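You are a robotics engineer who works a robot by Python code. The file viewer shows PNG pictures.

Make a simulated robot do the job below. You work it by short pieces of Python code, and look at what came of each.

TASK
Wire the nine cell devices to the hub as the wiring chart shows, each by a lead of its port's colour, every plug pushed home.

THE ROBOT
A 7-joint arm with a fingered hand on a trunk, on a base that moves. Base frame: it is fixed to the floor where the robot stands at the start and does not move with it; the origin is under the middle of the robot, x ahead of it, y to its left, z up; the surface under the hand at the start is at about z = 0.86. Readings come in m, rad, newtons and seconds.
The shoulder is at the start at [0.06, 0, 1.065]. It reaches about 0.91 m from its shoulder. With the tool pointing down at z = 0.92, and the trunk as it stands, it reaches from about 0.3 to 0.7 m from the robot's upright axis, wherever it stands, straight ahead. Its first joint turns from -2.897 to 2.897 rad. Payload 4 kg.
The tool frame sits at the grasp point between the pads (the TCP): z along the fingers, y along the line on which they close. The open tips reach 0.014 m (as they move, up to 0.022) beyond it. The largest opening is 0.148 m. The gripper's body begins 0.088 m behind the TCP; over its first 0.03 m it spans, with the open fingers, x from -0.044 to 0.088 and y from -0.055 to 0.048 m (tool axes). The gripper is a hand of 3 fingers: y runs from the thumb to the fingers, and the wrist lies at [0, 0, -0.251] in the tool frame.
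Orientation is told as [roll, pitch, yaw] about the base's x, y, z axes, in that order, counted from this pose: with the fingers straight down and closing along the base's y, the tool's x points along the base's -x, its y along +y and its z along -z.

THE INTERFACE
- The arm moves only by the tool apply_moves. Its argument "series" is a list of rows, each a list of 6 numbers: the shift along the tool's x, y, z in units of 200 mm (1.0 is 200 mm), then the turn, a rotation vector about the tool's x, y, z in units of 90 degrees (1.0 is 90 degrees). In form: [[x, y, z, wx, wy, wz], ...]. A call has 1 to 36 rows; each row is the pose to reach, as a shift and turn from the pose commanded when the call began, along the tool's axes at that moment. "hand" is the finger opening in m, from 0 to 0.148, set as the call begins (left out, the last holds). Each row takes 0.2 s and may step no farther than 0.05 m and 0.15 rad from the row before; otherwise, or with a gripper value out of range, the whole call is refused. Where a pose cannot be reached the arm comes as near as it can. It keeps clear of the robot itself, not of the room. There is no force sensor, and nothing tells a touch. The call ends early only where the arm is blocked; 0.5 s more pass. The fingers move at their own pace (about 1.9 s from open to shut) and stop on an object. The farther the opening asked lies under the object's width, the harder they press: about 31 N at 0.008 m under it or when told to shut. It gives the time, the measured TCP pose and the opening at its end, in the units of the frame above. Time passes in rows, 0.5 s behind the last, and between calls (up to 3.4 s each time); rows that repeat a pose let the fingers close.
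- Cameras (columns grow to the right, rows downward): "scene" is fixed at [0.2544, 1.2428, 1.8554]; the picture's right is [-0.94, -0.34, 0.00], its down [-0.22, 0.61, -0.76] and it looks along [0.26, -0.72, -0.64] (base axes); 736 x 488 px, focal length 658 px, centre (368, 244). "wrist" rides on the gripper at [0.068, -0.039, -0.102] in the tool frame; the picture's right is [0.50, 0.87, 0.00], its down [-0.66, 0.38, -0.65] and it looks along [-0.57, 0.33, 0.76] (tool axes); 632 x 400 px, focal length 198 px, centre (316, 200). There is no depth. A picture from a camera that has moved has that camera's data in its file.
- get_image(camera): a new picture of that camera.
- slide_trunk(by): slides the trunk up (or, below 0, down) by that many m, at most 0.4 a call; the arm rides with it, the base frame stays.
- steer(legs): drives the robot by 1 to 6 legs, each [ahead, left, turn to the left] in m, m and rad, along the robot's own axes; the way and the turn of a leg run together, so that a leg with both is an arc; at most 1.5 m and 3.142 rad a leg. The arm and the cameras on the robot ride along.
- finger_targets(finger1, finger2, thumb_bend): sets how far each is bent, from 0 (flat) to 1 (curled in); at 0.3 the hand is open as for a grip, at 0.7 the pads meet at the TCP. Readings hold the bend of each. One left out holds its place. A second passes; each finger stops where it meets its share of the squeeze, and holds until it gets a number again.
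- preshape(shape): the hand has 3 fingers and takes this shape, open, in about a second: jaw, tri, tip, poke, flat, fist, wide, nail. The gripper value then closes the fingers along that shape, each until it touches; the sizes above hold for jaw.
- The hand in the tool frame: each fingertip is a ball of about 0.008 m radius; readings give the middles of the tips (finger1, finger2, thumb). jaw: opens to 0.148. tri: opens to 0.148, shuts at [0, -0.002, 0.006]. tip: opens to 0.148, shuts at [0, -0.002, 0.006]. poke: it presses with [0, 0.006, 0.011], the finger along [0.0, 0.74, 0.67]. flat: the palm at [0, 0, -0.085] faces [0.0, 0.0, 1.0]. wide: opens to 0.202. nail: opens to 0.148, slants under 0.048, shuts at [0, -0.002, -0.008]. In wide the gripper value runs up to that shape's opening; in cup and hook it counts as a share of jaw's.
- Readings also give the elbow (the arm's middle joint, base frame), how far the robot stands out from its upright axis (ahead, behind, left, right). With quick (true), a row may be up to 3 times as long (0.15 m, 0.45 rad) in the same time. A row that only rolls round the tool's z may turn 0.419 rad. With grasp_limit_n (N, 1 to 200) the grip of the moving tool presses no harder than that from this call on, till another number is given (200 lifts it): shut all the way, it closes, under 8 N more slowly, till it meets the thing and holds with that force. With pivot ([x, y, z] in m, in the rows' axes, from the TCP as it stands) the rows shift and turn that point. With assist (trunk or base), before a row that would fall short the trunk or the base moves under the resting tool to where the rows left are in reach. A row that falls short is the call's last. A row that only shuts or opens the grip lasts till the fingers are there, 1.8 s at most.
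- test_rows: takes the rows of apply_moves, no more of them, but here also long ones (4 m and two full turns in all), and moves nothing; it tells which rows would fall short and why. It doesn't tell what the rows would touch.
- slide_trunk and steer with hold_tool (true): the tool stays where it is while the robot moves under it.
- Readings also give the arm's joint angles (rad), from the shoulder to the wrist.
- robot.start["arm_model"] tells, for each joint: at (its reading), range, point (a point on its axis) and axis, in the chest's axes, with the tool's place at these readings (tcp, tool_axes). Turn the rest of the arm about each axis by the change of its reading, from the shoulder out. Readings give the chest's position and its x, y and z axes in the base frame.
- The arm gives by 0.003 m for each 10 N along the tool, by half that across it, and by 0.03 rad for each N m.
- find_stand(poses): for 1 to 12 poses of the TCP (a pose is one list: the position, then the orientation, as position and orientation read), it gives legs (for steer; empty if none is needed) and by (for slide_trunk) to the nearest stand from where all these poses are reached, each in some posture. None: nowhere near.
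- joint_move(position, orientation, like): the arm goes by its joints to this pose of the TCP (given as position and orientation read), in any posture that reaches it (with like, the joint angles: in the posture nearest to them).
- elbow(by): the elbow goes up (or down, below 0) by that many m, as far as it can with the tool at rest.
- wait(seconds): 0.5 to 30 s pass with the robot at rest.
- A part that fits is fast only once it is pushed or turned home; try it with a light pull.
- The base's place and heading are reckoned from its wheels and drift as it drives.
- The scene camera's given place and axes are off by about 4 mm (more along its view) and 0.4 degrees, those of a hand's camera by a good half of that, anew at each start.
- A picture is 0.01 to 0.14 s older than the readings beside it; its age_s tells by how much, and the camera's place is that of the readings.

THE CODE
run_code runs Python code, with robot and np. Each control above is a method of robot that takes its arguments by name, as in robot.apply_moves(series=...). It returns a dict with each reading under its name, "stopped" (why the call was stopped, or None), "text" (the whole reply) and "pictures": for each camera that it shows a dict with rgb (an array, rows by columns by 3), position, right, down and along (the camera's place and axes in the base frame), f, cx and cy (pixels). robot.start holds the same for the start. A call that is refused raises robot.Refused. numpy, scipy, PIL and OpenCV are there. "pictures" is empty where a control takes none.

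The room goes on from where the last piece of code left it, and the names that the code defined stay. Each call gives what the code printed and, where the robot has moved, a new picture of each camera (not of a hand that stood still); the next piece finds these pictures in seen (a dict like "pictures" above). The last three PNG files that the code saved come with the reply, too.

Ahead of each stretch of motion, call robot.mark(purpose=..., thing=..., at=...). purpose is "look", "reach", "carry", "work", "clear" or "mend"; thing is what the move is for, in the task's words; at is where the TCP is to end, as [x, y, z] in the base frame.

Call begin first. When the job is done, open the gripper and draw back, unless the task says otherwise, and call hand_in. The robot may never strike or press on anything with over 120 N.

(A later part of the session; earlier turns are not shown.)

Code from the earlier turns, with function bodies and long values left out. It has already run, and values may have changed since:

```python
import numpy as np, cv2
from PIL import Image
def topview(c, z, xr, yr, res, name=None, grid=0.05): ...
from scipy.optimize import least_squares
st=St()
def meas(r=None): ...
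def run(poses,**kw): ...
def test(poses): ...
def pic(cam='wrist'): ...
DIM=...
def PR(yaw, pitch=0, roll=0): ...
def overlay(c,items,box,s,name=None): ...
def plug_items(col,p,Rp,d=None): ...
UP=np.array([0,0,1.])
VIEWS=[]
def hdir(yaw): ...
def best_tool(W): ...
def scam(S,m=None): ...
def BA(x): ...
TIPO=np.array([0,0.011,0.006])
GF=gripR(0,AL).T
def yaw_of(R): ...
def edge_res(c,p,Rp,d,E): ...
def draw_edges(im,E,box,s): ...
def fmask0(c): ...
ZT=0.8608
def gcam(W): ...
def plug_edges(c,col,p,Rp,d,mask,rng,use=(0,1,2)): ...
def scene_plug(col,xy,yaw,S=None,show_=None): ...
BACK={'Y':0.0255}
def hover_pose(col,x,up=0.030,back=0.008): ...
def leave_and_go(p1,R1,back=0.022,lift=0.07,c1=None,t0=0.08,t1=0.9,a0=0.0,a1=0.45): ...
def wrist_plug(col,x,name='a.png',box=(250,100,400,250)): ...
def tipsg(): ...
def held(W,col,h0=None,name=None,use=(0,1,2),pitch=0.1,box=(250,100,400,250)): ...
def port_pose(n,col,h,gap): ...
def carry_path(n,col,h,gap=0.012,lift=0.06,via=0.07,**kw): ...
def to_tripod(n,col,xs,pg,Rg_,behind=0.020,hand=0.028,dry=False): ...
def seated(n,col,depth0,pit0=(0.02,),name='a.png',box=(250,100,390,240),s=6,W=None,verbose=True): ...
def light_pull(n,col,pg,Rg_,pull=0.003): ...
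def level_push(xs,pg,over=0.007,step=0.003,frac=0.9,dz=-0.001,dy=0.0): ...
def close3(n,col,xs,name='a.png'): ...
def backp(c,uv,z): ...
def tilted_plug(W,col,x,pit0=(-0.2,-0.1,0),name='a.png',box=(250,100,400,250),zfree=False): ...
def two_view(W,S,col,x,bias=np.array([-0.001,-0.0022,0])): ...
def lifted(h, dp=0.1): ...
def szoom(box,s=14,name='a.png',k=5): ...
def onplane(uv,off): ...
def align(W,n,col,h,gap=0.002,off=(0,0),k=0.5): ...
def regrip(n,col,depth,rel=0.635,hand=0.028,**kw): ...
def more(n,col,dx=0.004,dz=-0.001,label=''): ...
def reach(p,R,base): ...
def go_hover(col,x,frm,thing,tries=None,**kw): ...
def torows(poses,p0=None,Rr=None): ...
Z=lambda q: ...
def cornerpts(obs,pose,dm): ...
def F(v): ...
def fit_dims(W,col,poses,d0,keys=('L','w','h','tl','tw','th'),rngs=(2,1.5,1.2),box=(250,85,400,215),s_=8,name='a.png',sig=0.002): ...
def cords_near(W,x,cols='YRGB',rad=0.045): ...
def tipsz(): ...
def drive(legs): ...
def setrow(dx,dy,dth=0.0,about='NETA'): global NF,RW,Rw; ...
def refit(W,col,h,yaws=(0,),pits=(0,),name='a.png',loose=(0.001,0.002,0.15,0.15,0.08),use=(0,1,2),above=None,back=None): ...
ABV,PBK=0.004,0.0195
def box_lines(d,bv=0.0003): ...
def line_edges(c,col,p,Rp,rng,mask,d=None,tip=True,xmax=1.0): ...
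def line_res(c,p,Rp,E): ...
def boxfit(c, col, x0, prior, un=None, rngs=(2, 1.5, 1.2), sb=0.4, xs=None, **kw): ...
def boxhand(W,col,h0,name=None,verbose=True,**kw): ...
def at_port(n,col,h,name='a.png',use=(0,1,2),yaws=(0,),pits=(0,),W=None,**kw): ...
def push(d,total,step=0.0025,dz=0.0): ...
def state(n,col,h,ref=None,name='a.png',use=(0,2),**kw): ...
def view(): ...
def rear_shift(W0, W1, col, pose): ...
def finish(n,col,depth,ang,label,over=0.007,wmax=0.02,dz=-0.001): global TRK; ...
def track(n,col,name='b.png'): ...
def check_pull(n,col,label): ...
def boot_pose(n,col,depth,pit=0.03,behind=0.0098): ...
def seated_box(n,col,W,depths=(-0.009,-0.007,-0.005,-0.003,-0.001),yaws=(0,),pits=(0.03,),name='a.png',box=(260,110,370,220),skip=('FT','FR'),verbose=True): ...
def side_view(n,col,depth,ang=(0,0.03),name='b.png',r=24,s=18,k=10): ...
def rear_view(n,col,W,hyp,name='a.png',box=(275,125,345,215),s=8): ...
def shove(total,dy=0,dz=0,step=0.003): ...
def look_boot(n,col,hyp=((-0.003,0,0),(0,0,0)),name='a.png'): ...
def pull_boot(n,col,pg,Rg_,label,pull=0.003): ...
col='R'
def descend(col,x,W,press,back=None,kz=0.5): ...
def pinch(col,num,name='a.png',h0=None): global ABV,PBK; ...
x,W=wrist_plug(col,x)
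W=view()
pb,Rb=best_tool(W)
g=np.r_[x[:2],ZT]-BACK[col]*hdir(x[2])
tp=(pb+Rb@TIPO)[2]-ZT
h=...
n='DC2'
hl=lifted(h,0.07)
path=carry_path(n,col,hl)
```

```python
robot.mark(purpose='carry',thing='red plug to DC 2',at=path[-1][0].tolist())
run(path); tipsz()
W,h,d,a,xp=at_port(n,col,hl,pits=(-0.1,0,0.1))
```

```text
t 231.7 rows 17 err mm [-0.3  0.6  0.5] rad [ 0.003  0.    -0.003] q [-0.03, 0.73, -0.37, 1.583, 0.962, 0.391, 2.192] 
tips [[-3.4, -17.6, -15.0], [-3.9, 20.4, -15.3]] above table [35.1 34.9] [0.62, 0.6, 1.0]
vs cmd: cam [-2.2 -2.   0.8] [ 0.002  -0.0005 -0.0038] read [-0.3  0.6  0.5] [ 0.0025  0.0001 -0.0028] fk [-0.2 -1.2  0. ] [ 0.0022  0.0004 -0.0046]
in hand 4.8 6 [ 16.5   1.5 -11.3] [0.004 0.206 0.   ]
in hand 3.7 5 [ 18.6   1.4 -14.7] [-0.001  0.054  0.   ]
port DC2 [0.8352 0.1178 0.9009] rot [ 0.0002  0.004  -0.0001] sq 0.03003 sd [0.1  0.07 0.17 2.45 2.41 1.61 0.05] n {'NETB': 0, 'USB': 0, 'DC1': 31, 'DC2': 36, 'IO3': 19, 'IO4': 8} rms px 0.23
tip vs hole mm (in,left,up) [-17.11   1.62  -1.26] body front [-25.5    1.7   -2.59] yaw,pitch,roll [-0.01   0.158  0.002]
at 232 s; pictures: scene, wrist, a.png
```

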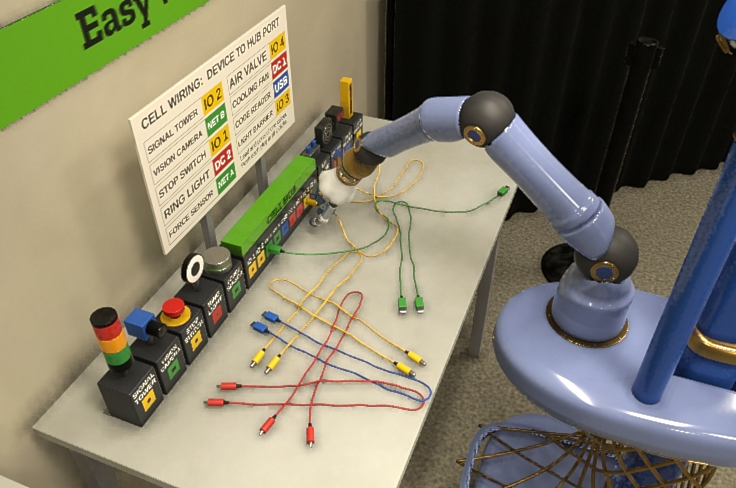

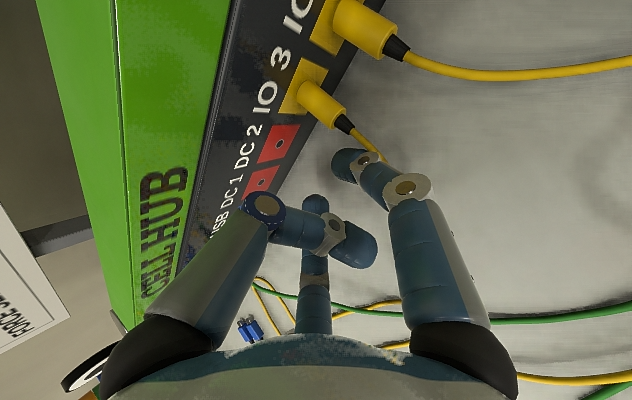

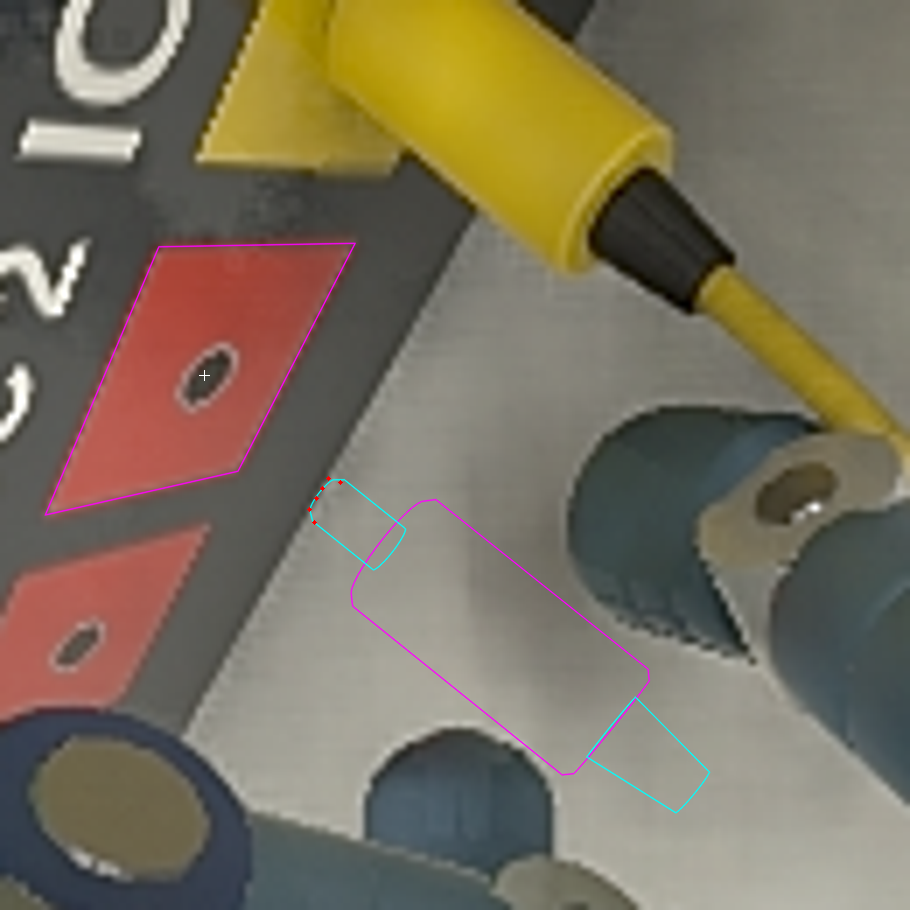

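```python
last=None
for W_ in VIEWS:
    r=W_.get('read')
    if r is None or r['t']==last: continue
    last=r['t']
    t=np.array(r['fingertips'])[:2]@GF*1e3
    print('%.0f'%r['t'],r['bend'],t.round(1).tolist(),'z %.1f'%((r['position'][2]-ZT)*1e3),'w',r['width'])
print(st.last['text'])
```

```text
-2.0, 11.2, -6.8]] z 48.4 w 0.0342
33 [0.68, 0.68, 1.0] [[-3.8, -12.1, -5.8], [-2.4, 10.5, -7.5]] z 51.1 w 0.034
34 [0.68, 0.69, 1.0] [[-4.2, -10.7, -6.7], [-2.9, 9.4, -7.1]] z 50.5 w 0.0335
34 [0.69, 0.69, 1.0] [[-3.0, -11.8, -5.6], [-1.9, 10.8, -7.5]] z 49.1 w 0.0337
36 [0.62, 0.62, 1.0] [[-5.8, -19.4, -11.8], [-5.9, 19.8, -11.2]] z 47.9 w 0.0375
37 [0.62, 0.62, 0.99] [[-5.8, -19.4, -11.8], [-5.9, 19.8, -11.2]] z 40.9 w 0.0363
38 [0.72, 0.73, 1.0] [[-1.2, -7.5, -0.1], [-0.3, 6.9, 0.8]] z 39.8 w 0.033
40 [0.73, 0.74, 1.0] [[-3.4, -3.5, -2.3], [-2.2, 3.9, 0.1]] z 39.4 w 0.0297
42 [0.63, 0.63, 1.0] [[-5.1, -18.5, -11.0], [-4.3, 17.4, -11.1]] z 41.7 w 0.0373
43 [0.68, 0.68, 1.0] [[0.0, -10.9, -8.5], [-0.6, 10.4, -8.3]] z 45.3 w 0.0352
44 [0.69, 0.68, 1.0] [[-2.4, -10.6, -7.1], [-0.9, 10.5, -9.1]] z 47.5 w 0.0355
46 [0.68, 0.68, 1.0] [[-8.0, -3.7, -15.5], [-1.9, 8.0, -10.5]] z 42.8 w 0.0334
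50 [0.68, 0.68, 1.0] [[-1.4, -9.6, -8.9], [-0.7, 9.9, -7.8]] z 50.0 w 0.0351
51 [0.68, 0.67, 1.0] [[-2.0, -10.8, -7.9], [1.0, 12.5, -8.9]] z 50.5 w 0.0359
54 [0.64, 0.64, 0.65] [[-3.8, -16.7, -9.8], [-4.3, 17.4, -11.0]] z 41.3 w 0.0209
55 [0.68, 0.68, 0.7] [[0.8, -8.9, -7.6], [0.7, 8.9, -8.4]] z 38.3 w 0.0
56 [0.71, 0.71, 0.7] [[0.9, -4.8, -5.1], [1.9, 4.8, -5.1]] z 43.1 w 0.0
58 [0.63, 0.63, 0.64] [[-4.2, -17.7, -11.5], [-4.1, 18.2, -10.5]] z 41.7 w 0.0237
59 [0.67, 0.66, 0.68] [[-2.4, -12.5, -8.7], [-2.2, 11.5, -9.7]] z 41.7 w 0.0075
60 [0.67, 0.67, 0.68] [[-1.6, -12.7, -8.9], [-0.8, 12.1, -8.7]] z 41.4 w 0.0077
68 [0.62, 0.62, 1.0] [[-5.1, -18.6, -11.8], [-5.5, 18.4, -11.7]] z 50.5 w 0.0363
70 [0.68, 0.68, 1.0] [[-0.5, -12.0, -6.1], [-0.1, 12.7, -6.4]] z 16.0 w 0.0361
74 [0.68, 0.68, 1.0] [[-0.5, -12.0, -6.1], [0.1, 12.1, -6.4]] z 48.8 w 0.036
75 [0.68, 0.68, 1.0] [[-0.5, -12.0, -6.1], [0.1, 12.1, -6.4]] z 48.7 w 0.036
76 [0.68, 0.68, 1.0] [[-1.0, -12.0, -6.8], [-0.5, 12.1, -6.9]] z 48.5 w 0.0358
78 [0.68, 0.68, 1.0] [[-1.1, -10.6, -7.1], [-1.1, 11.5, -6.9]] z 51.4 w 0.0352
79 [0.63, 0.63, 0.99] [[-4.5, -19.1, -11.8], [-5.3, 18.6, -11.5]] z 51.0 w 0.0364
81 [0.62, 0.62, 0.63] [[-4.5, -19.1, -11.8], [-5.3, 18.6, -11.5]] z 35.8 w 0.0275
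82 [0.66, 0.66, 0.67] [[-1.0, -13.1, -10.3], [-1.3, 12.6, -9.7]] z 38.2 w 0.0088
84 [0.68, 0.69, 0.67] [[-2.3, -10.8, -9.4], [-1.1, 9.9, -7.8]] z 43.8 w 0.0112
85 [0.68, 0.69, 0.67] [[-2.3, -10.8, -9.4], [-1.1, 9.9, -7.8]] z 44.5 w 0.0112
85 [0.68, 0.69, 0.67] [[-0.9, -11.0, -8.3], [-1.1, 9.9, -7.8]] z 45.4 w 0.0116
93 [0.62, 0.62, 1.0] [[-5.1, -20.2, -11.6], [-4.5, 19.1, -11.1]] z 50.0 w 0.0364
95 [0.67, 0.68, 1.0] [[-0.0, -13.0, -7.9], [0.7, 13.3, -6.8]] z 15.9 w 0.0366
100 [0.67, 0.68, 1.0] [[-0.0, -13.0, -7.9], [0.7, 13.3, -6.8]] z 48.7 w 0.0363
101 [0.67, 0.68, 1.0] [[-0.0, -13.0, -7.9], [0.7, 13.3, -6.8]] z 49.2 w 0.0363
102 [0.67, 0.68, 1.0] [[-1.5, -13.1, -8.4], [-1.1, 11.5, -6.9]] z 49.7 w 0.0361
103 [0.67, 0.67, 1.0] [[-1.5, -13.1, -8.4], [-1.1, 12.4, -7.5]] z 50.0 w 0.0361
104 [0.63, 0.63, 1.0] [[-4.0, -18.5, -10.8], [-3.9, 18.5, -11.2]] z 49.2 w 0.0367
106 [0.63, 0.62, 0.62] [[-4.5, -18.9, -12.3], [-5.2, 19.2, -11.2]] z 40.0 w 0.0277
108 [0.68, 0.69, 0.67] [[-1.6, -11.8, -7.5], [-0.9, 10.0, -7.1]] z 40.1 w 0.0114
109 [0.68, 0.69, 0.67] [[-1.9, -10.5, -8.1], [-1.8, 10.2, -7.8]] z 40.8 w 0.0128
110 [0.68, 0.69, 0.67] [[-1.0, -10.9, -7.9], [-1.3, 9.4, -7.6]] z 40.2 w 0.0127
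118 [0.62, 0.62, 1.0] [[-4.7, -19.0, -11.0], [-4.9, 19.5, -11.7]] z 48.0 w 0.0364
120 [0.83, 0.71, 1.0] [[-4.5, 11.1, 13.9], [-2.0, 4.6, -3.8]] z 17.6 w 0.0284
122 [0.61, 0.55, 1.0] [[-5.0, -21.1, -12.3], [-9.9, 32.2, -14.1]] z 21.5 w 0.0371
125 [0.6, 0.33, 1.0] [[-5.4, -22.8, -12.7], [-27.1, 67.2, -24.9]] z 33.9 w 0.037
128 [0.61, 0.49, 0.99] [[-5.4, -22.8, -12.7], [-17.2, 37.0, -23.8]] z 40.8 w 0.0367
129 [0.61, 0.61, 1.0] [[-5.4, -22.8, -12.7], [-6.3, 20.9, -12.7]] z 40.8 w 0.0366
131 [0.69, 0.69, 1.0] [[-2.0, -12.0, -5.1], [-1.5, 12.3, -5.9]] z 16.8 w 0.0336
135 [0.69, 0.69, 1.0] [[-2.0, -12.0, -5.1], [-2.4, 11.6, -6.0]] z 49.4 w 0.0336
136 [0.69, 0.69, 1.0] [[-2.0, -12.0, -5.1], [-2.4, 11.6, -6.0]] z 48.3 w 0.0336
137 [0.68, 0.68, 1.0] [[-2.3, -12.4, -6.9], [-4.2, 12.2, -6.5]] z 49.4 w 0.0334
138 [0.68, 0.68, 1.0] [[-3.0, -12.0, -6.5], [-4.2, 12.2, -6.5]] z 50.0 w 0.0332
139 [0.63, 0.63, 1.0] [[-4.3, -19.0, -11.4], [-6.2, 18.5, -10.3]] z 49.2 w 0.0363
141 [0.63, 0.62, 0.63] [[-4.0, -18.1, -10.8], [-4.8, 19.0, -11.2]] z 40.4 w 0.0279
143 [0.68, 0.68, 0.68] [[-1.3, -9.2, -8.6], [-1.4, 11.7, -8.6]] z 41.0 w 0.0073
144 [0.68, 0.67, 0.68] [[-1.3, -9.2, -8.6], [-1.7, 9.5, -9.0]] z 42.6 w 0.0081
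144 [0.68, 0.67, 0.68] [[-1.3, -9.2, -8.6], [-1.7, 9.5, -9.0]] z 42.7 w 0.0082
145 [0.68, 0.67, 0.68] [[-1.3, -9.2, -8.6], [-2.0, 10.6, -9.1]] z 43.3 w 0.0081
154 [0.61, 0.61, 1.0] [[-6.4, -22.5, -12.5], [-6.7, 22.4, -13.1]] z 50.3 w 0.0362
156 [0.81, 0.63, 1.0] [[0.5, 3.0, 14.3], [-4.0, 18.3, -11.4]] z 19.2 w 0.0316
158 [0.73, 0.62, 1.0] [[4.9, -3.1, -1.0], [-7.3, 18.2, -11.8]] z 19.5 w 0.0378
160 [0.62, 0.62, 0.99] [[-5.1, -19.9, -11.6], [-4.8, 19.7, -11.4]] z 38.4 w 0.0364
162 [0.65, 0.65, 1.0] [[-1.5, -14.3, -9.0], [-1.4, 14.5, -10.1]] z 21.3 w 0.0373
163 [0.65, 0.65, 1.0] [[1.7, -14.1, -10.3], [1.7, 14.3, -9.7]] z 21.4 w 0.0396
177 [0.65, 0.65, 1.0] [[1.7, -14.1, -10.3], [2.6, 13.8, -10.4]] z 103.9 w 0.0396
179 [0.65, 0.65, 1.0] [[1.6, -15.7, -10.2], [1.2, 14.0, -11.3]] z 104.9 w 0.0402
184 [0.65, 0.65, 1.0] [[2.7, -15.5, -10.8], [0.6, 12.4, -11.8]] z 57.3 w 0.0407
186 [0.65, 0.65, 1.0] [[1.3, -15.7, -9.5], [1.8, 14.7, -11.6]] z 84.8 w 0.0403
190 [0.65, 0.65, 1.0] [[1.1, -14.1, -10.0], [1.8, 14.7, -11.6]] z 95.3 w 0.0399
194 [0.65, 0.65, 1.0] [[1.1, -14.1, -10.0], [1.8, 13.6, -11.2]] z 54.4 w 0.04
195 [0.65, 0.65, 1.0] [[1.1, -14.1, -10.0], [1.8, 13.6, -11.2]] z 56.3 w 0.04
196 [0.65, 0.64, 1.0] [[0.6, -13.0, -10.5], [1.7, 13.1, -12.0]] z 57.3 w 0.0393
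197 [0.65, 0.64, 1.0] [[0.6, -13.0, -10.5], [1.7, 13.1, -12.0]] z 57.6 w 0.0394
197 [0.65, 0.64, 1.0] [[0.6, -13.0, -10.5], [1.7, 13.1, -12.0]] z 56.1 w 0.0393
199 [0.62, 0.62, 1.0] [[-4.8, -20.7, -11.7], [-4.8, 18.7, -11.5]] z 56.0 w 0.0369
201 [0.62, 0.62, 0.61] [[-5.4, -19.7, -12.4], [-6.2, 20.1, -11.7]] z 40.6 w 0.0312
202 [0.67, 0.67, 0.66] [[-0.8, -13.2, -7.3], [-1.0, 13.1, -6.6]] z 40.1 w 0.0149
204 [0.68, 0.68, 0.67] [[0.2, -13.0, -5.0], [-0.8, 13.2, -6.1]] z 43.9 w 0.0161
205 [0.6, 0.61, 0.59] [[-6.4, -23.2, -12.4], [-5.9, 23.1, -11.6]] z 36.1 w 0.0393
207 [0.69, 0.72, 0.65] [[-1.9, -10.0, -7.6], [-6.6, 0.2, -6.7]] z 38.1 w 0.0152
209 [0.62, 0.62, 0.62] [[-5.8, -19.5, -11.9], [-5.6, 19.9, -12.4]] z 40.2 w 0.0303
210 [0.71, 0.69, 0.69] [[1.9, -5.7, -6.1], [-0.1, 8.0, -7.8]] z 40.8 w 0.0007
212 [0.71, 0.7, 0.69] [[2.0, -6.0, -5.7], [-0.1, 8.0, -7.8]] z 41.9 w 0.001
213 [0.71, 0.7, 0.69] [[2.2, -6.3, -4.9], [0.8, 7.2, -6.6]] z 41.5 w 0.001
219 [0.62, 0.62, 1.0] [[-4.6, -19.7, -11.6], [-5.3, 18.6, -11.1]] z 53.8 w 0.0361
221 [0.62, 0.67, 1.0] [[-4.6, -19.7, -11.6], [0.7, 15.8, -3.6]] z 21.8 w 0.0365
224 [0.62, 0.62, 1.0] [[-4.6, -19.7, -11.6], [-6.0, 20.3, -12.3]] z 25.3 w 0.0361
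226 [0.63, 0.63, 1.0] [[-5.0, -18.7, -10.3], [-4.0, 20.0, -9.8]] z 18.9 w 0.0361
226 [0.64, 0.64, 1.0] [[-2.9, -19.0, -8.0], [-3.3, 19.0, -7.8]] z 16.0 w 0.0364
228 [0.66, 0.66, 1.0] [[1.0, -13.5, -8.4], [-0.6, 12.7, -8.2]] z 17.7 w 0.0383
232 [0.62, 0.6, 1.0] [[-3.4, -17.6, -15.0], [-3.9, 20.4, -15.3]] z 49.9 w 0.039
t: 231.7
position: [0.794, 0.1205, 0.9107]
orientation: [-0.611, -0.002, 1.521]
width: 0.039
shape: fingers
bend: [0.62, 0.6, 1.0]
fingertips: [[0.0176, 0.0119, 0.0097], [-0.0204, 0.0125, 0.0096], [0.0005, 0.0294, -0.038]]
joint angles: [-0.03, 0.73, -0.37, 1.583, 0.962, 0.391, 2.192]
elbow: [0.402, 0.2354, 1.2935]
joints allow a turn about the tool's z of: [0.873, -6.283]
trunk travel left (down, up): [-0.5, 0.09]
robot x, y, heading: [0.0931, 0.2488, -0.007]
stands out: [0.716, 0.336, 0.33, 0.324]
chest position: [0.0911, 0.2446, 1.0643]
chest axes: [[1.0, -0.0063, 0.0], [0.0063, 1.0, -0.0001], [0.0, 0.0001, 1.0]]
at 232 s; pictures: none, as the robot has not moved
```

```python
S=pic('scene'); S['rgb']=np.mean([pic('scene')['rgb'] for _ in range(6)],0).round().astype(np.uint8)
topview(scam(S),ZT+0.003,(0.34,0.92),(-0.32,0.80),0.0008,'a.png')
x=scene_plug('R',(0.654,0.682),1.33,S=S); xb=scene_plug('R',(0.575,0.685),1.9,S=S,show_='b.png')
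```

```text
scene plug [0.6533 0.6819 1.3774] 0.1
scene plug [0.5659 0.6741 2.0147] 0.112
at 232 s; pictures: a.png, b.png
```

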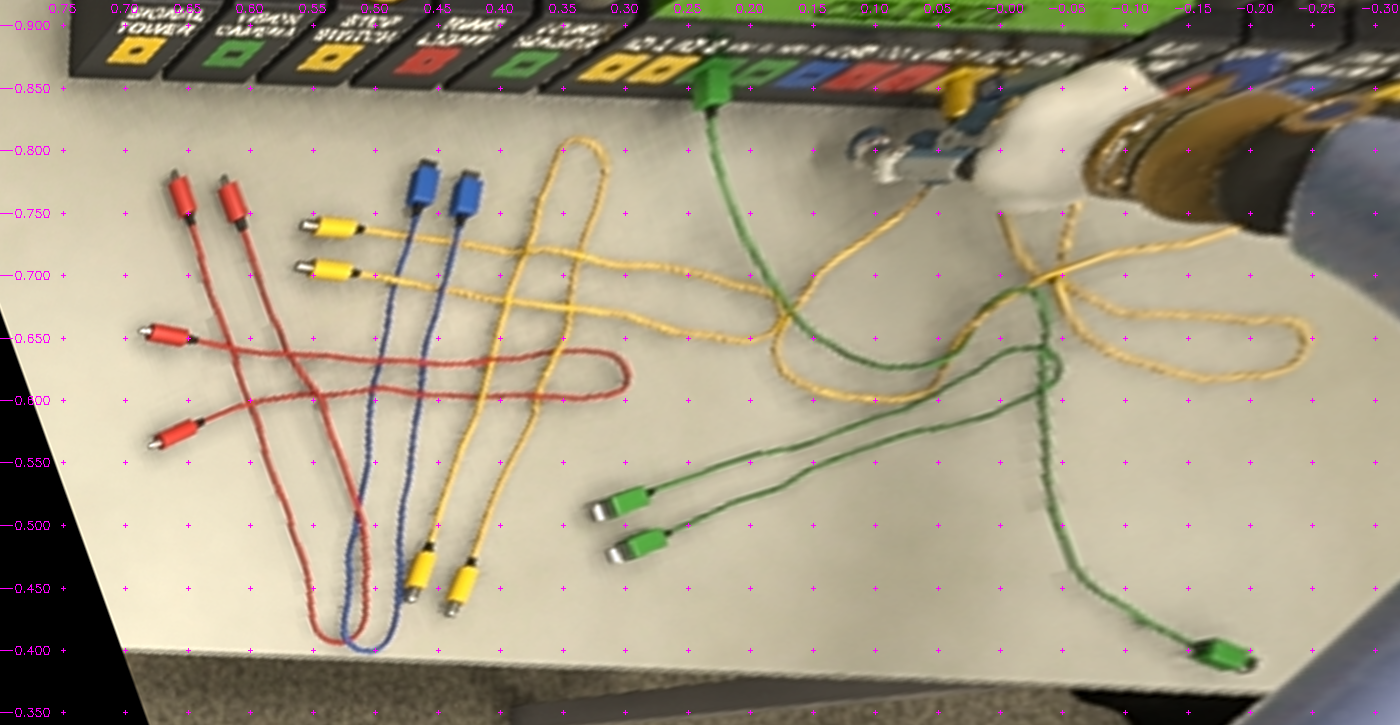

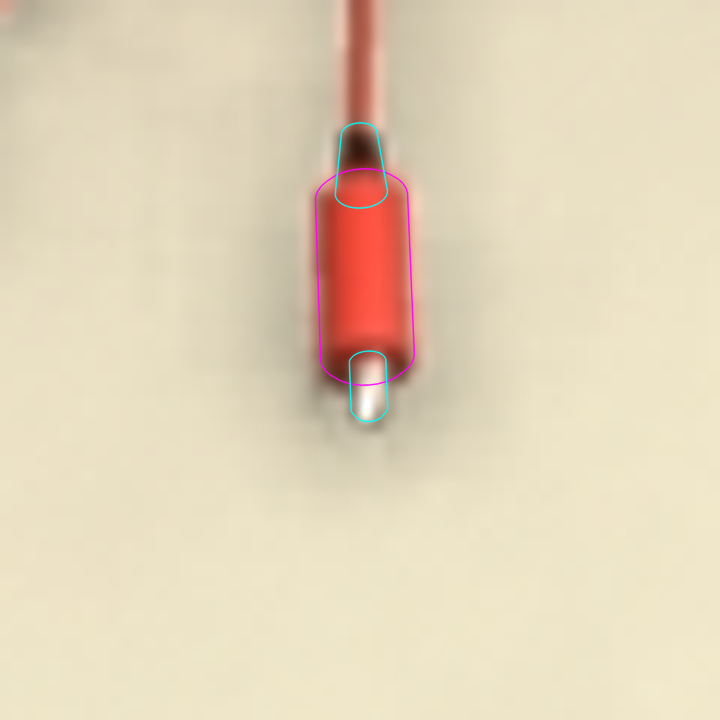

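```python
x=x+[0.001,0.001,0]
p1,R1=hover_pose(col,x); path=leave_and_go(p1,R1,back=0.012)[2:]
r=test(path)
if 'every row is in reach' in r['text']:
    robot.mark(purpose='mend',thing='red plug for DC 2 (left behind by the pinch)',at=p1.tolist())
    run(path); st.last=robot.finger_targets(finger1=0.622,finger2=0.622); tipsz()
    x,W=wrist_plug(col,x); cords_near(W,x)
```

```text
every row is in reach
fingertips at the last pose, as now bent (base frame): [[0.667, 0.65, 0.896], [0.63, 0.657, 0.896], [0.642, 0.61, 0.922]]
t 235.6 rows 17 err mm [-0.9 -0.   1.2] rad [ 0.002 -0.    -0.003] q [-0.368, 0.775, 0.201, 1.503, 0.805, 0.557, 1.611] 
tips [[-5.2, -19.1, -10.7], [-5.8, 20.7, -11.9]] above table [40.2 38.9] [0.62, 0.62, 1.0]
vs cmd: cam [-0.6  2.3  0.1] [ 0.0047 -0.0024 -0.0038] read [-0.9 -0.1  1.3] [ 0.0014 -0.0023 -0.0032] fk [ 0.7 -0.1  0.3] [ 0.0024 -0.0013 -0.0033]
wrist plug [0.653  0.6843 1.3676] 0.11 edges [0.653  0.6841 1.3716] 61 0.27
[('R', -65, [-11.0, -9.0]), ('R', -45, [-44.0, -38.0]), ('R', -25, [9.0, 9.0]), ('R', -15, [9.0, 9.0]), ('R', -5, [9.0, 9.0])]
at 237 s; pictures: scene, wrist, a.png
```

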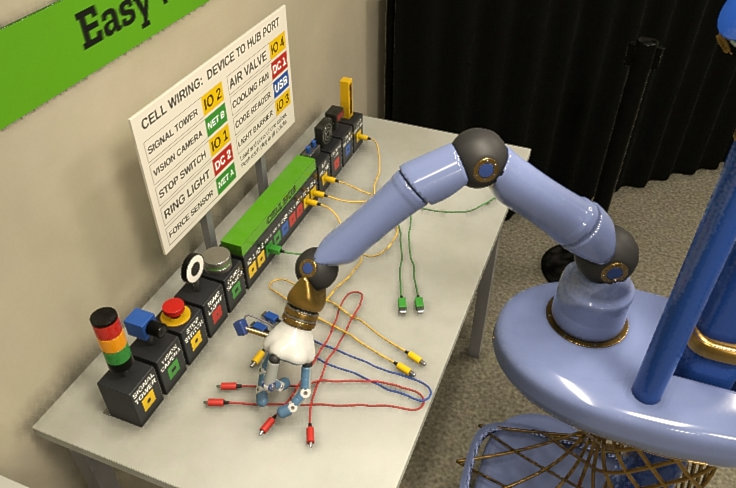

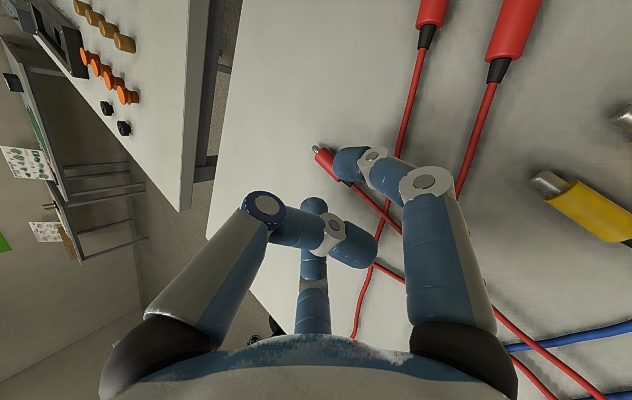

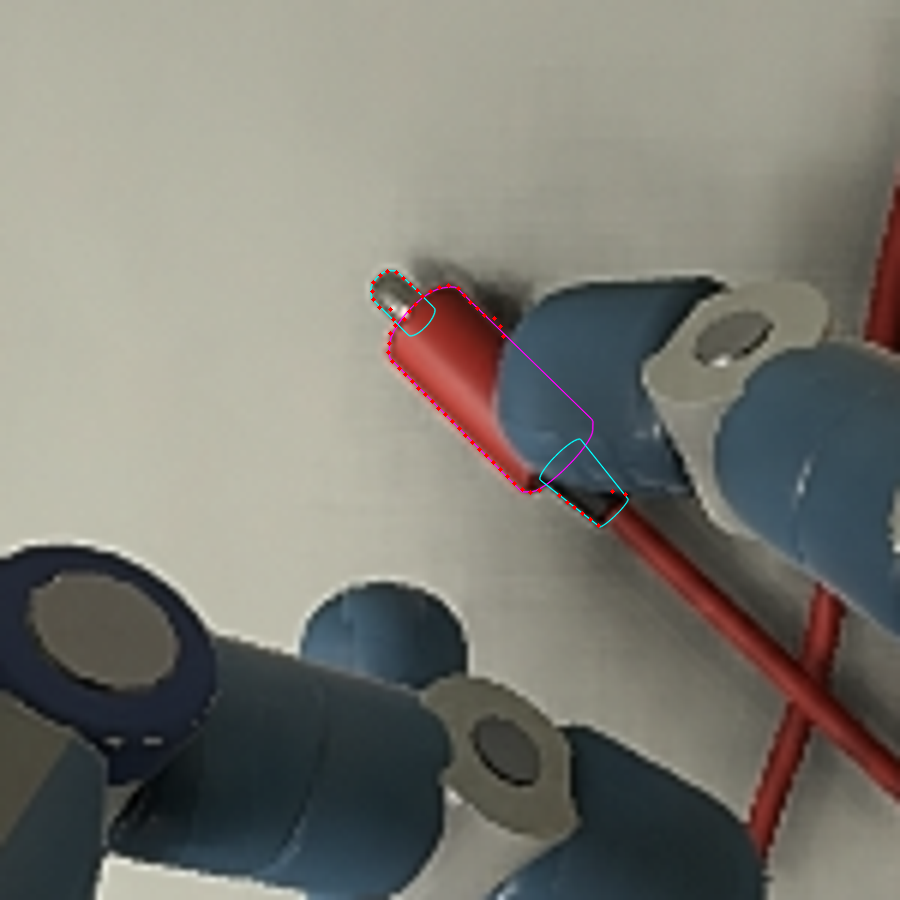

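```python
robot.mark(purpose='reach',thing='red plug for DC 2',at=(st.p-0.034*UP).tolist())
tp=descend(col,x,W,0.004); print('cmd z',(st.p[2]-ZT)*1e3)
h=pinch(col,0.725); print(h, 'hand z',(meas()[0][2]-ZT)*1e3)
```

```text
t 238.0 rows 5 err mm [1.  0.6 3.6] rad [ 0.003 -0.001 -0.002] q [-0.368, 0.846, 0.223, 1.484, 0.827, 0.501, 1.573] 
tips [[-5.0, -20.2, -9.9], [-4.2, 18.7, -10.7]] above table [8.8 8. ] [0.63, 0.63, 1.0]
true press 7.0 side -1.5
cmd z 15.22256235903563
tips [[2.2, -10.1, -10.3], [0.4, 13.8, -9.8]] above table [8.7 9.1] [0.67, 0.65, 1.0]
vs cmd: cam [ 1.8 -1.6  5. ] [ 0.0023 -0.002  -0.0021] read [1.2 1.1 3.7] [ 0.003   0.0004 -0.0044] fk [ 3.5 -1.6  3.9] [ 0.0025 -0.0021 -0.0046]
in hand mm [ 22.4    2.05 -10.09] ypr [ 0.005  0.075 -0.   ] sd [0.39 0.53 0.88] [0.017 0.033 0.001] n 59 rms 0.3
pinch behind front 21.1 tips above axis 1.6
[ 0.02240282  0.00204878 -0.0100905   0.00492851  0.07543296 -0.00000025] hand z 18.900000000000027
at 239 s; pictures: scene, wrist, a.png
```

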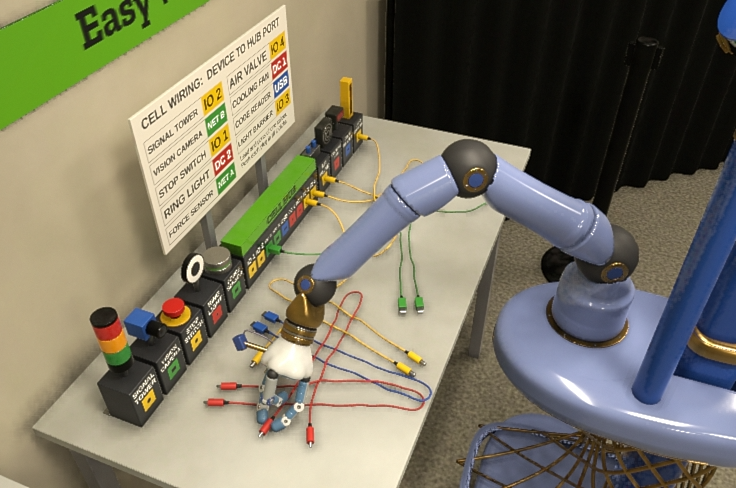

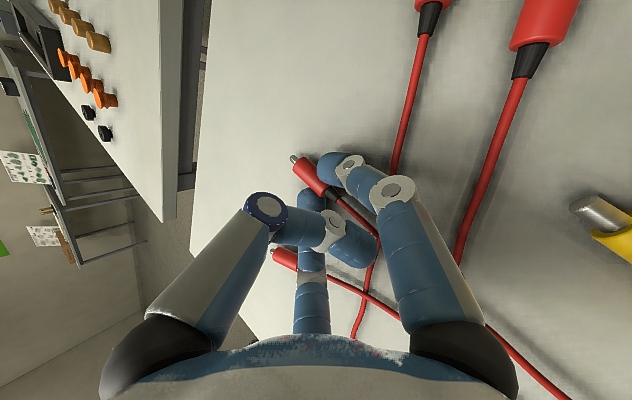

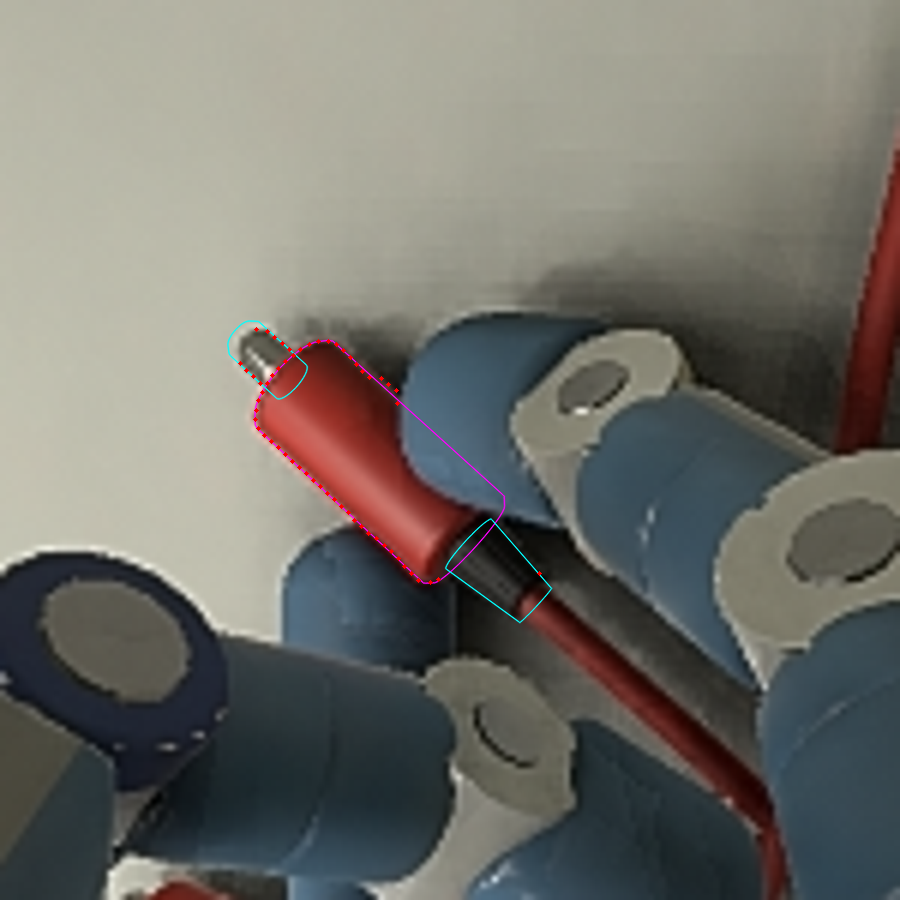

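```python
n='DC2'; p1,R1=port_pose(n,col,lifted(h,0.07),0.012)
robot.mark(purpose='carry',thing='red plug to DC 2',at=p1.tolist())
run([(st.p+0.008*UP,st.R),(st.p+0.022*UP-0.003*hdir(x[2]),st.R)]); tipsz()
W=view(); h2,E=refit(W,col,h,(0,),(-0.1,0,0.1,0.2))
```

```text
t 239.8 rows 2 err mm [1.8 0.8 2.6] rad [ 0.003  0.    -0.004] q [-0.38, 0.803, 0.199, 1.484, 0.81, 0.539, 1.613] 
tips [[1.1, -9.1, -12.5], [-0.9, 16.0, -11.5]] above table [27.4 28.3] [0.66, 0.64, 1.0]
in hand 49.5 67 [ 21.2   4.2 -10.7] [ 0.034  0.171 -0.   ]
in hand 48.5 68 [ 21.2   4.  -10.2] [ 0.023  0.193 -0.   ]
at 240 s; pictures: scene, wrist, a.png
```

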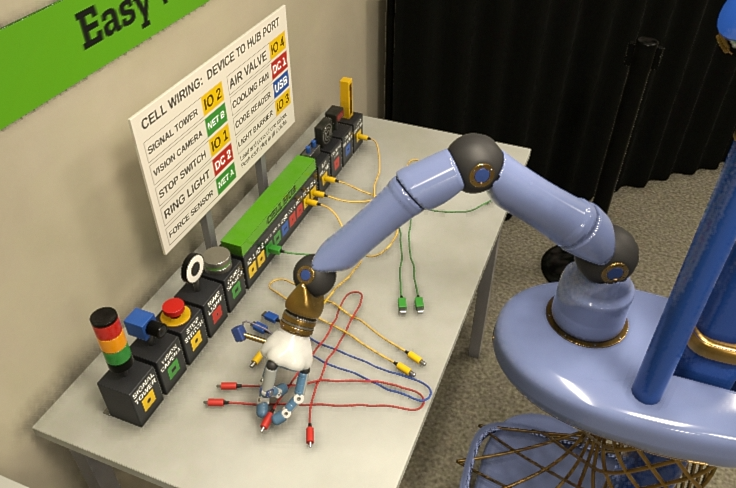

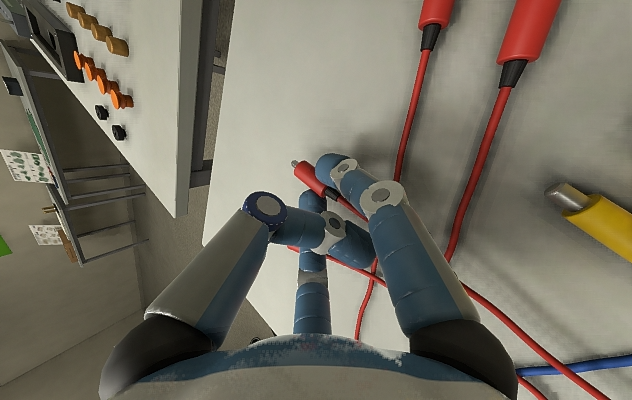

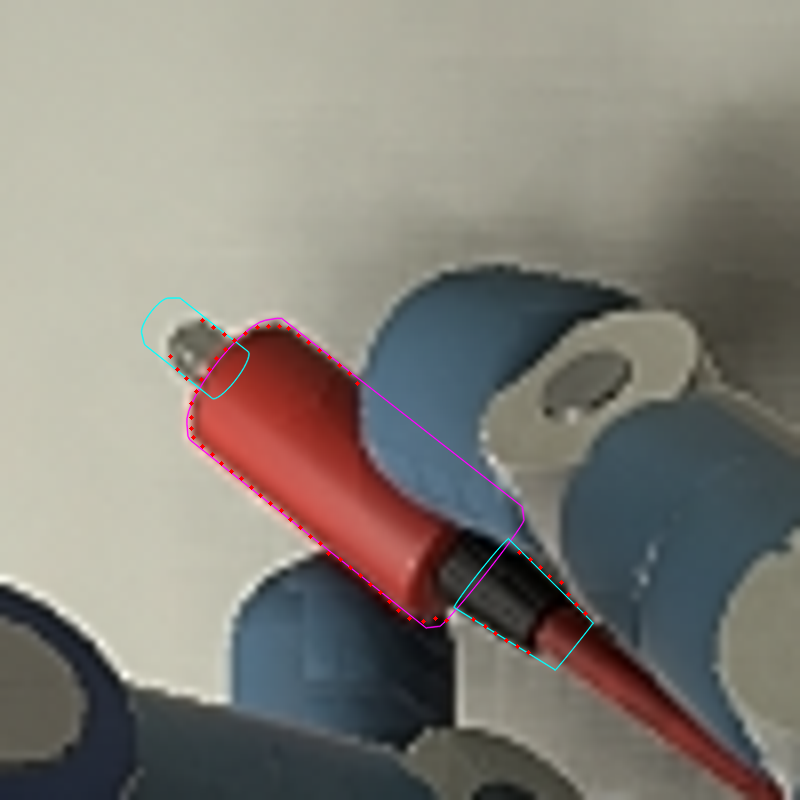

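```python
S=szoom((240,385,320,455),12,'b.png')
c=gcam(W); box=(270,130,370,220)
Image.fromarray(c['rgb'][130:220,270:370]).resize((1000,900),Image.BICUBIC).save('a.png')
```

```text
at 240 s; pictures: b.png, a.png
```

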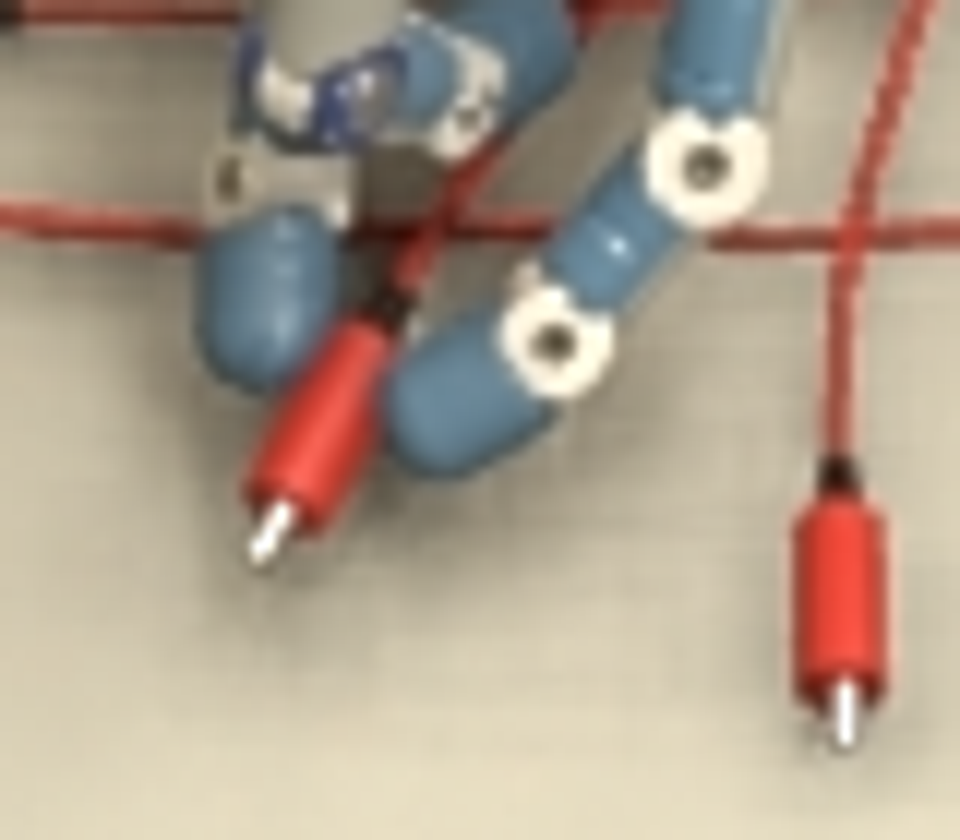

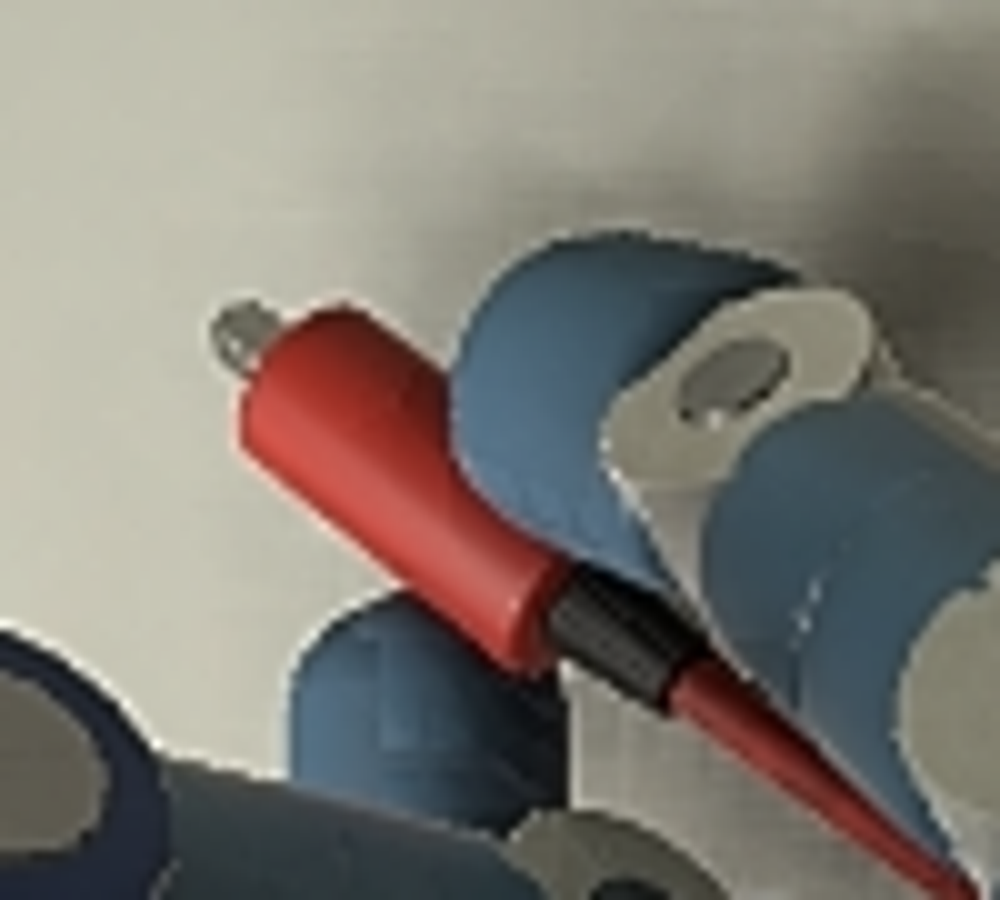

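```python
def cylhand(W,col,h,yaws=(-0.15,0,0.15),pits=(-0.2,0,0.2),name='a.png',sy=0.2,sp=0.3,above=0.002,back=None,use=(0,1,2),top=3):
    t=np.array(W['read']['fingertips'])[:2].mean(0)@GF; c=gcam(W); m=fmask0(c); d=DIM[col]; back=PBK if back is None else back
    un=lambda x:(x[:3],PR(x[3],x[4]),d); out=[]
    for yw in yaws:
      for pt in pits:
        a=np.array([h[3]+yw,h[4]+pt]); x=np.r_[t-[0,0,above]+PR(*a)[:,0]*back,a]
        try:
          for rng in(4,3,2,1.3):
            E=plug_edges(c,col,*un(x),m,rng,use); w=np.ones(len(E))
            for it in range(2):
                def F(x):
                    q=(t-x[:3])@PR(x[3],x[4]); return np.r_[w*edge_res(c,*un(x),E)/0.7,q[1]/0.0006,(q[2]-above)/0.002,x[3]/sy,(x[4]-0.05)/sp]
                s=least_squares(F,x,x_scale=[1e-3]*3+[.03]*2); x=s.x; w=1/np.sqrt(1+(edge_res(c,*un(x),E)/0.4)**2)
          res=edge_res(c,*un(x),E); out.append((np.exp(-(res/0.4)**2).sum(),x,E,np.sqrt(np.diag(np.linalg.inv(s.jac.T@s.jac)))))
        except Exception as e: pass
    out.sort(key=lambda b:-b[0])
    for sc,x,E,sd in out[:top]: print('in hand',round(sc,1),len(E),(x[:3]*1e3).round(1),x[3:].round(3),'sd',(sd[:3]*1e3).round(1),sd[3:].round(3),'pinch',(((t-x[:3])@PR(x[3],x[4]))*1e3).round(1))
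    x,E=out[0][1:3]; h=np.r_[x,0]
    if name:
        box=(270,120,370,220); Image.fromarray(draw_edges(overlay(c,plug_items(col,h[:3],PR(*h[3:])),box,9),E,box,9)).save(name)
    return h,E
h2,E=cylhand(W,col,h,top=6)
```

```text
in hand 56.4 67 [ 22.1   6.6 -14.6] [ 0.149 -0.028] sd [0.4 0.6 1. ] [0.032 0.056] pinch [-22.3   0.2   2. ]
in hand 52.4 68 [ 22.1   7.3 -15.9] [ 0.195 -0.113] sd [0.4 0.5 0.8] [0.017 0.029] pinch [-22.7   0.5   1.4]
in hand 52.4 68 [ 22.1   7.3 -15.9] [ 0.195 -0.113] sd [0.4 0.5 0.8] [0.017 0.03 ] pinch [-22.7   0.5   1.4]
in hand 52.0 68 [ 22.1   7.2 -15.7] [ 0.191 -0.106] sd [0.4 0.5 0.8] [0.018 0.032] pinch [-22.6   0.5   1.4]
in hand 51.1 67 [ 22.1   7.2 -15.8] [ 0.192 -0.107] sd [0.4 0.5 0.8] [0.018 0.032] pinch [-22.6   0.5   1.4]
in hand 51.1 67 [ 22.1   7.2 -15.8] [ 0.192 -0.107] sd [0.4 0.5 0.8] [0.018 0.032] pinch [-22.6   0.5   1.4]
at 240 s; pictures: a.png
```

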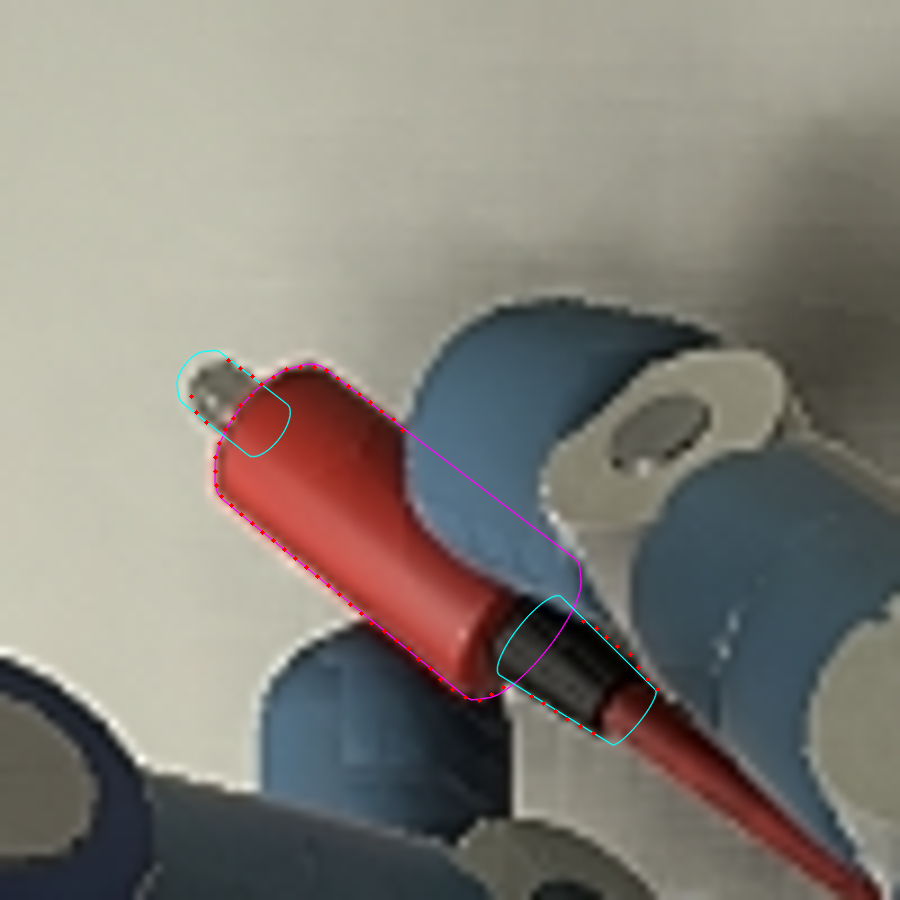

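```python
st.last=robot.finger_targets(finger1=0.715,finger2=0.715); tipsz()
W=view(); h2,E=cylhand(W,col,h2,top=4)
```

```text
tips [[-1.6, -17.9, -14.5], [0.8, -0.1, -0.8]] above table [25.  38.7] [0.62, 0.74, 1.0]
in hand 13.6 27 [ 14.1 -10.  -12.5] [-0.038  0.013] sd [0.5 0.9 2.1] [0.056 0.118] pinch [-14.5   0.4   5. ]
in hand 12.5 21 [ 23.3  -8.7 -14.1] [ 0.034 -0.034] sd [0.7 2.4 5.6] [0.103 0.227] pinch [-24.    0.5   5.7]
in hand 11.9 19 [ 26.1   1.5 -38.2] [ 0.38  -0.697] sd [1.4 1.3 2.6] [0.054 0.067] pinch [-41.5   0.    5.1]
in hand 10.7 26 [ 21.5  -7.3 -17.6] [ 0.092 -0.163] sd [1.3 2.1 4.8] [0.099 0.212] pinch [-23.3   0.4   6.2]
at 241 s; pictures: scene, wrist, a.png
```

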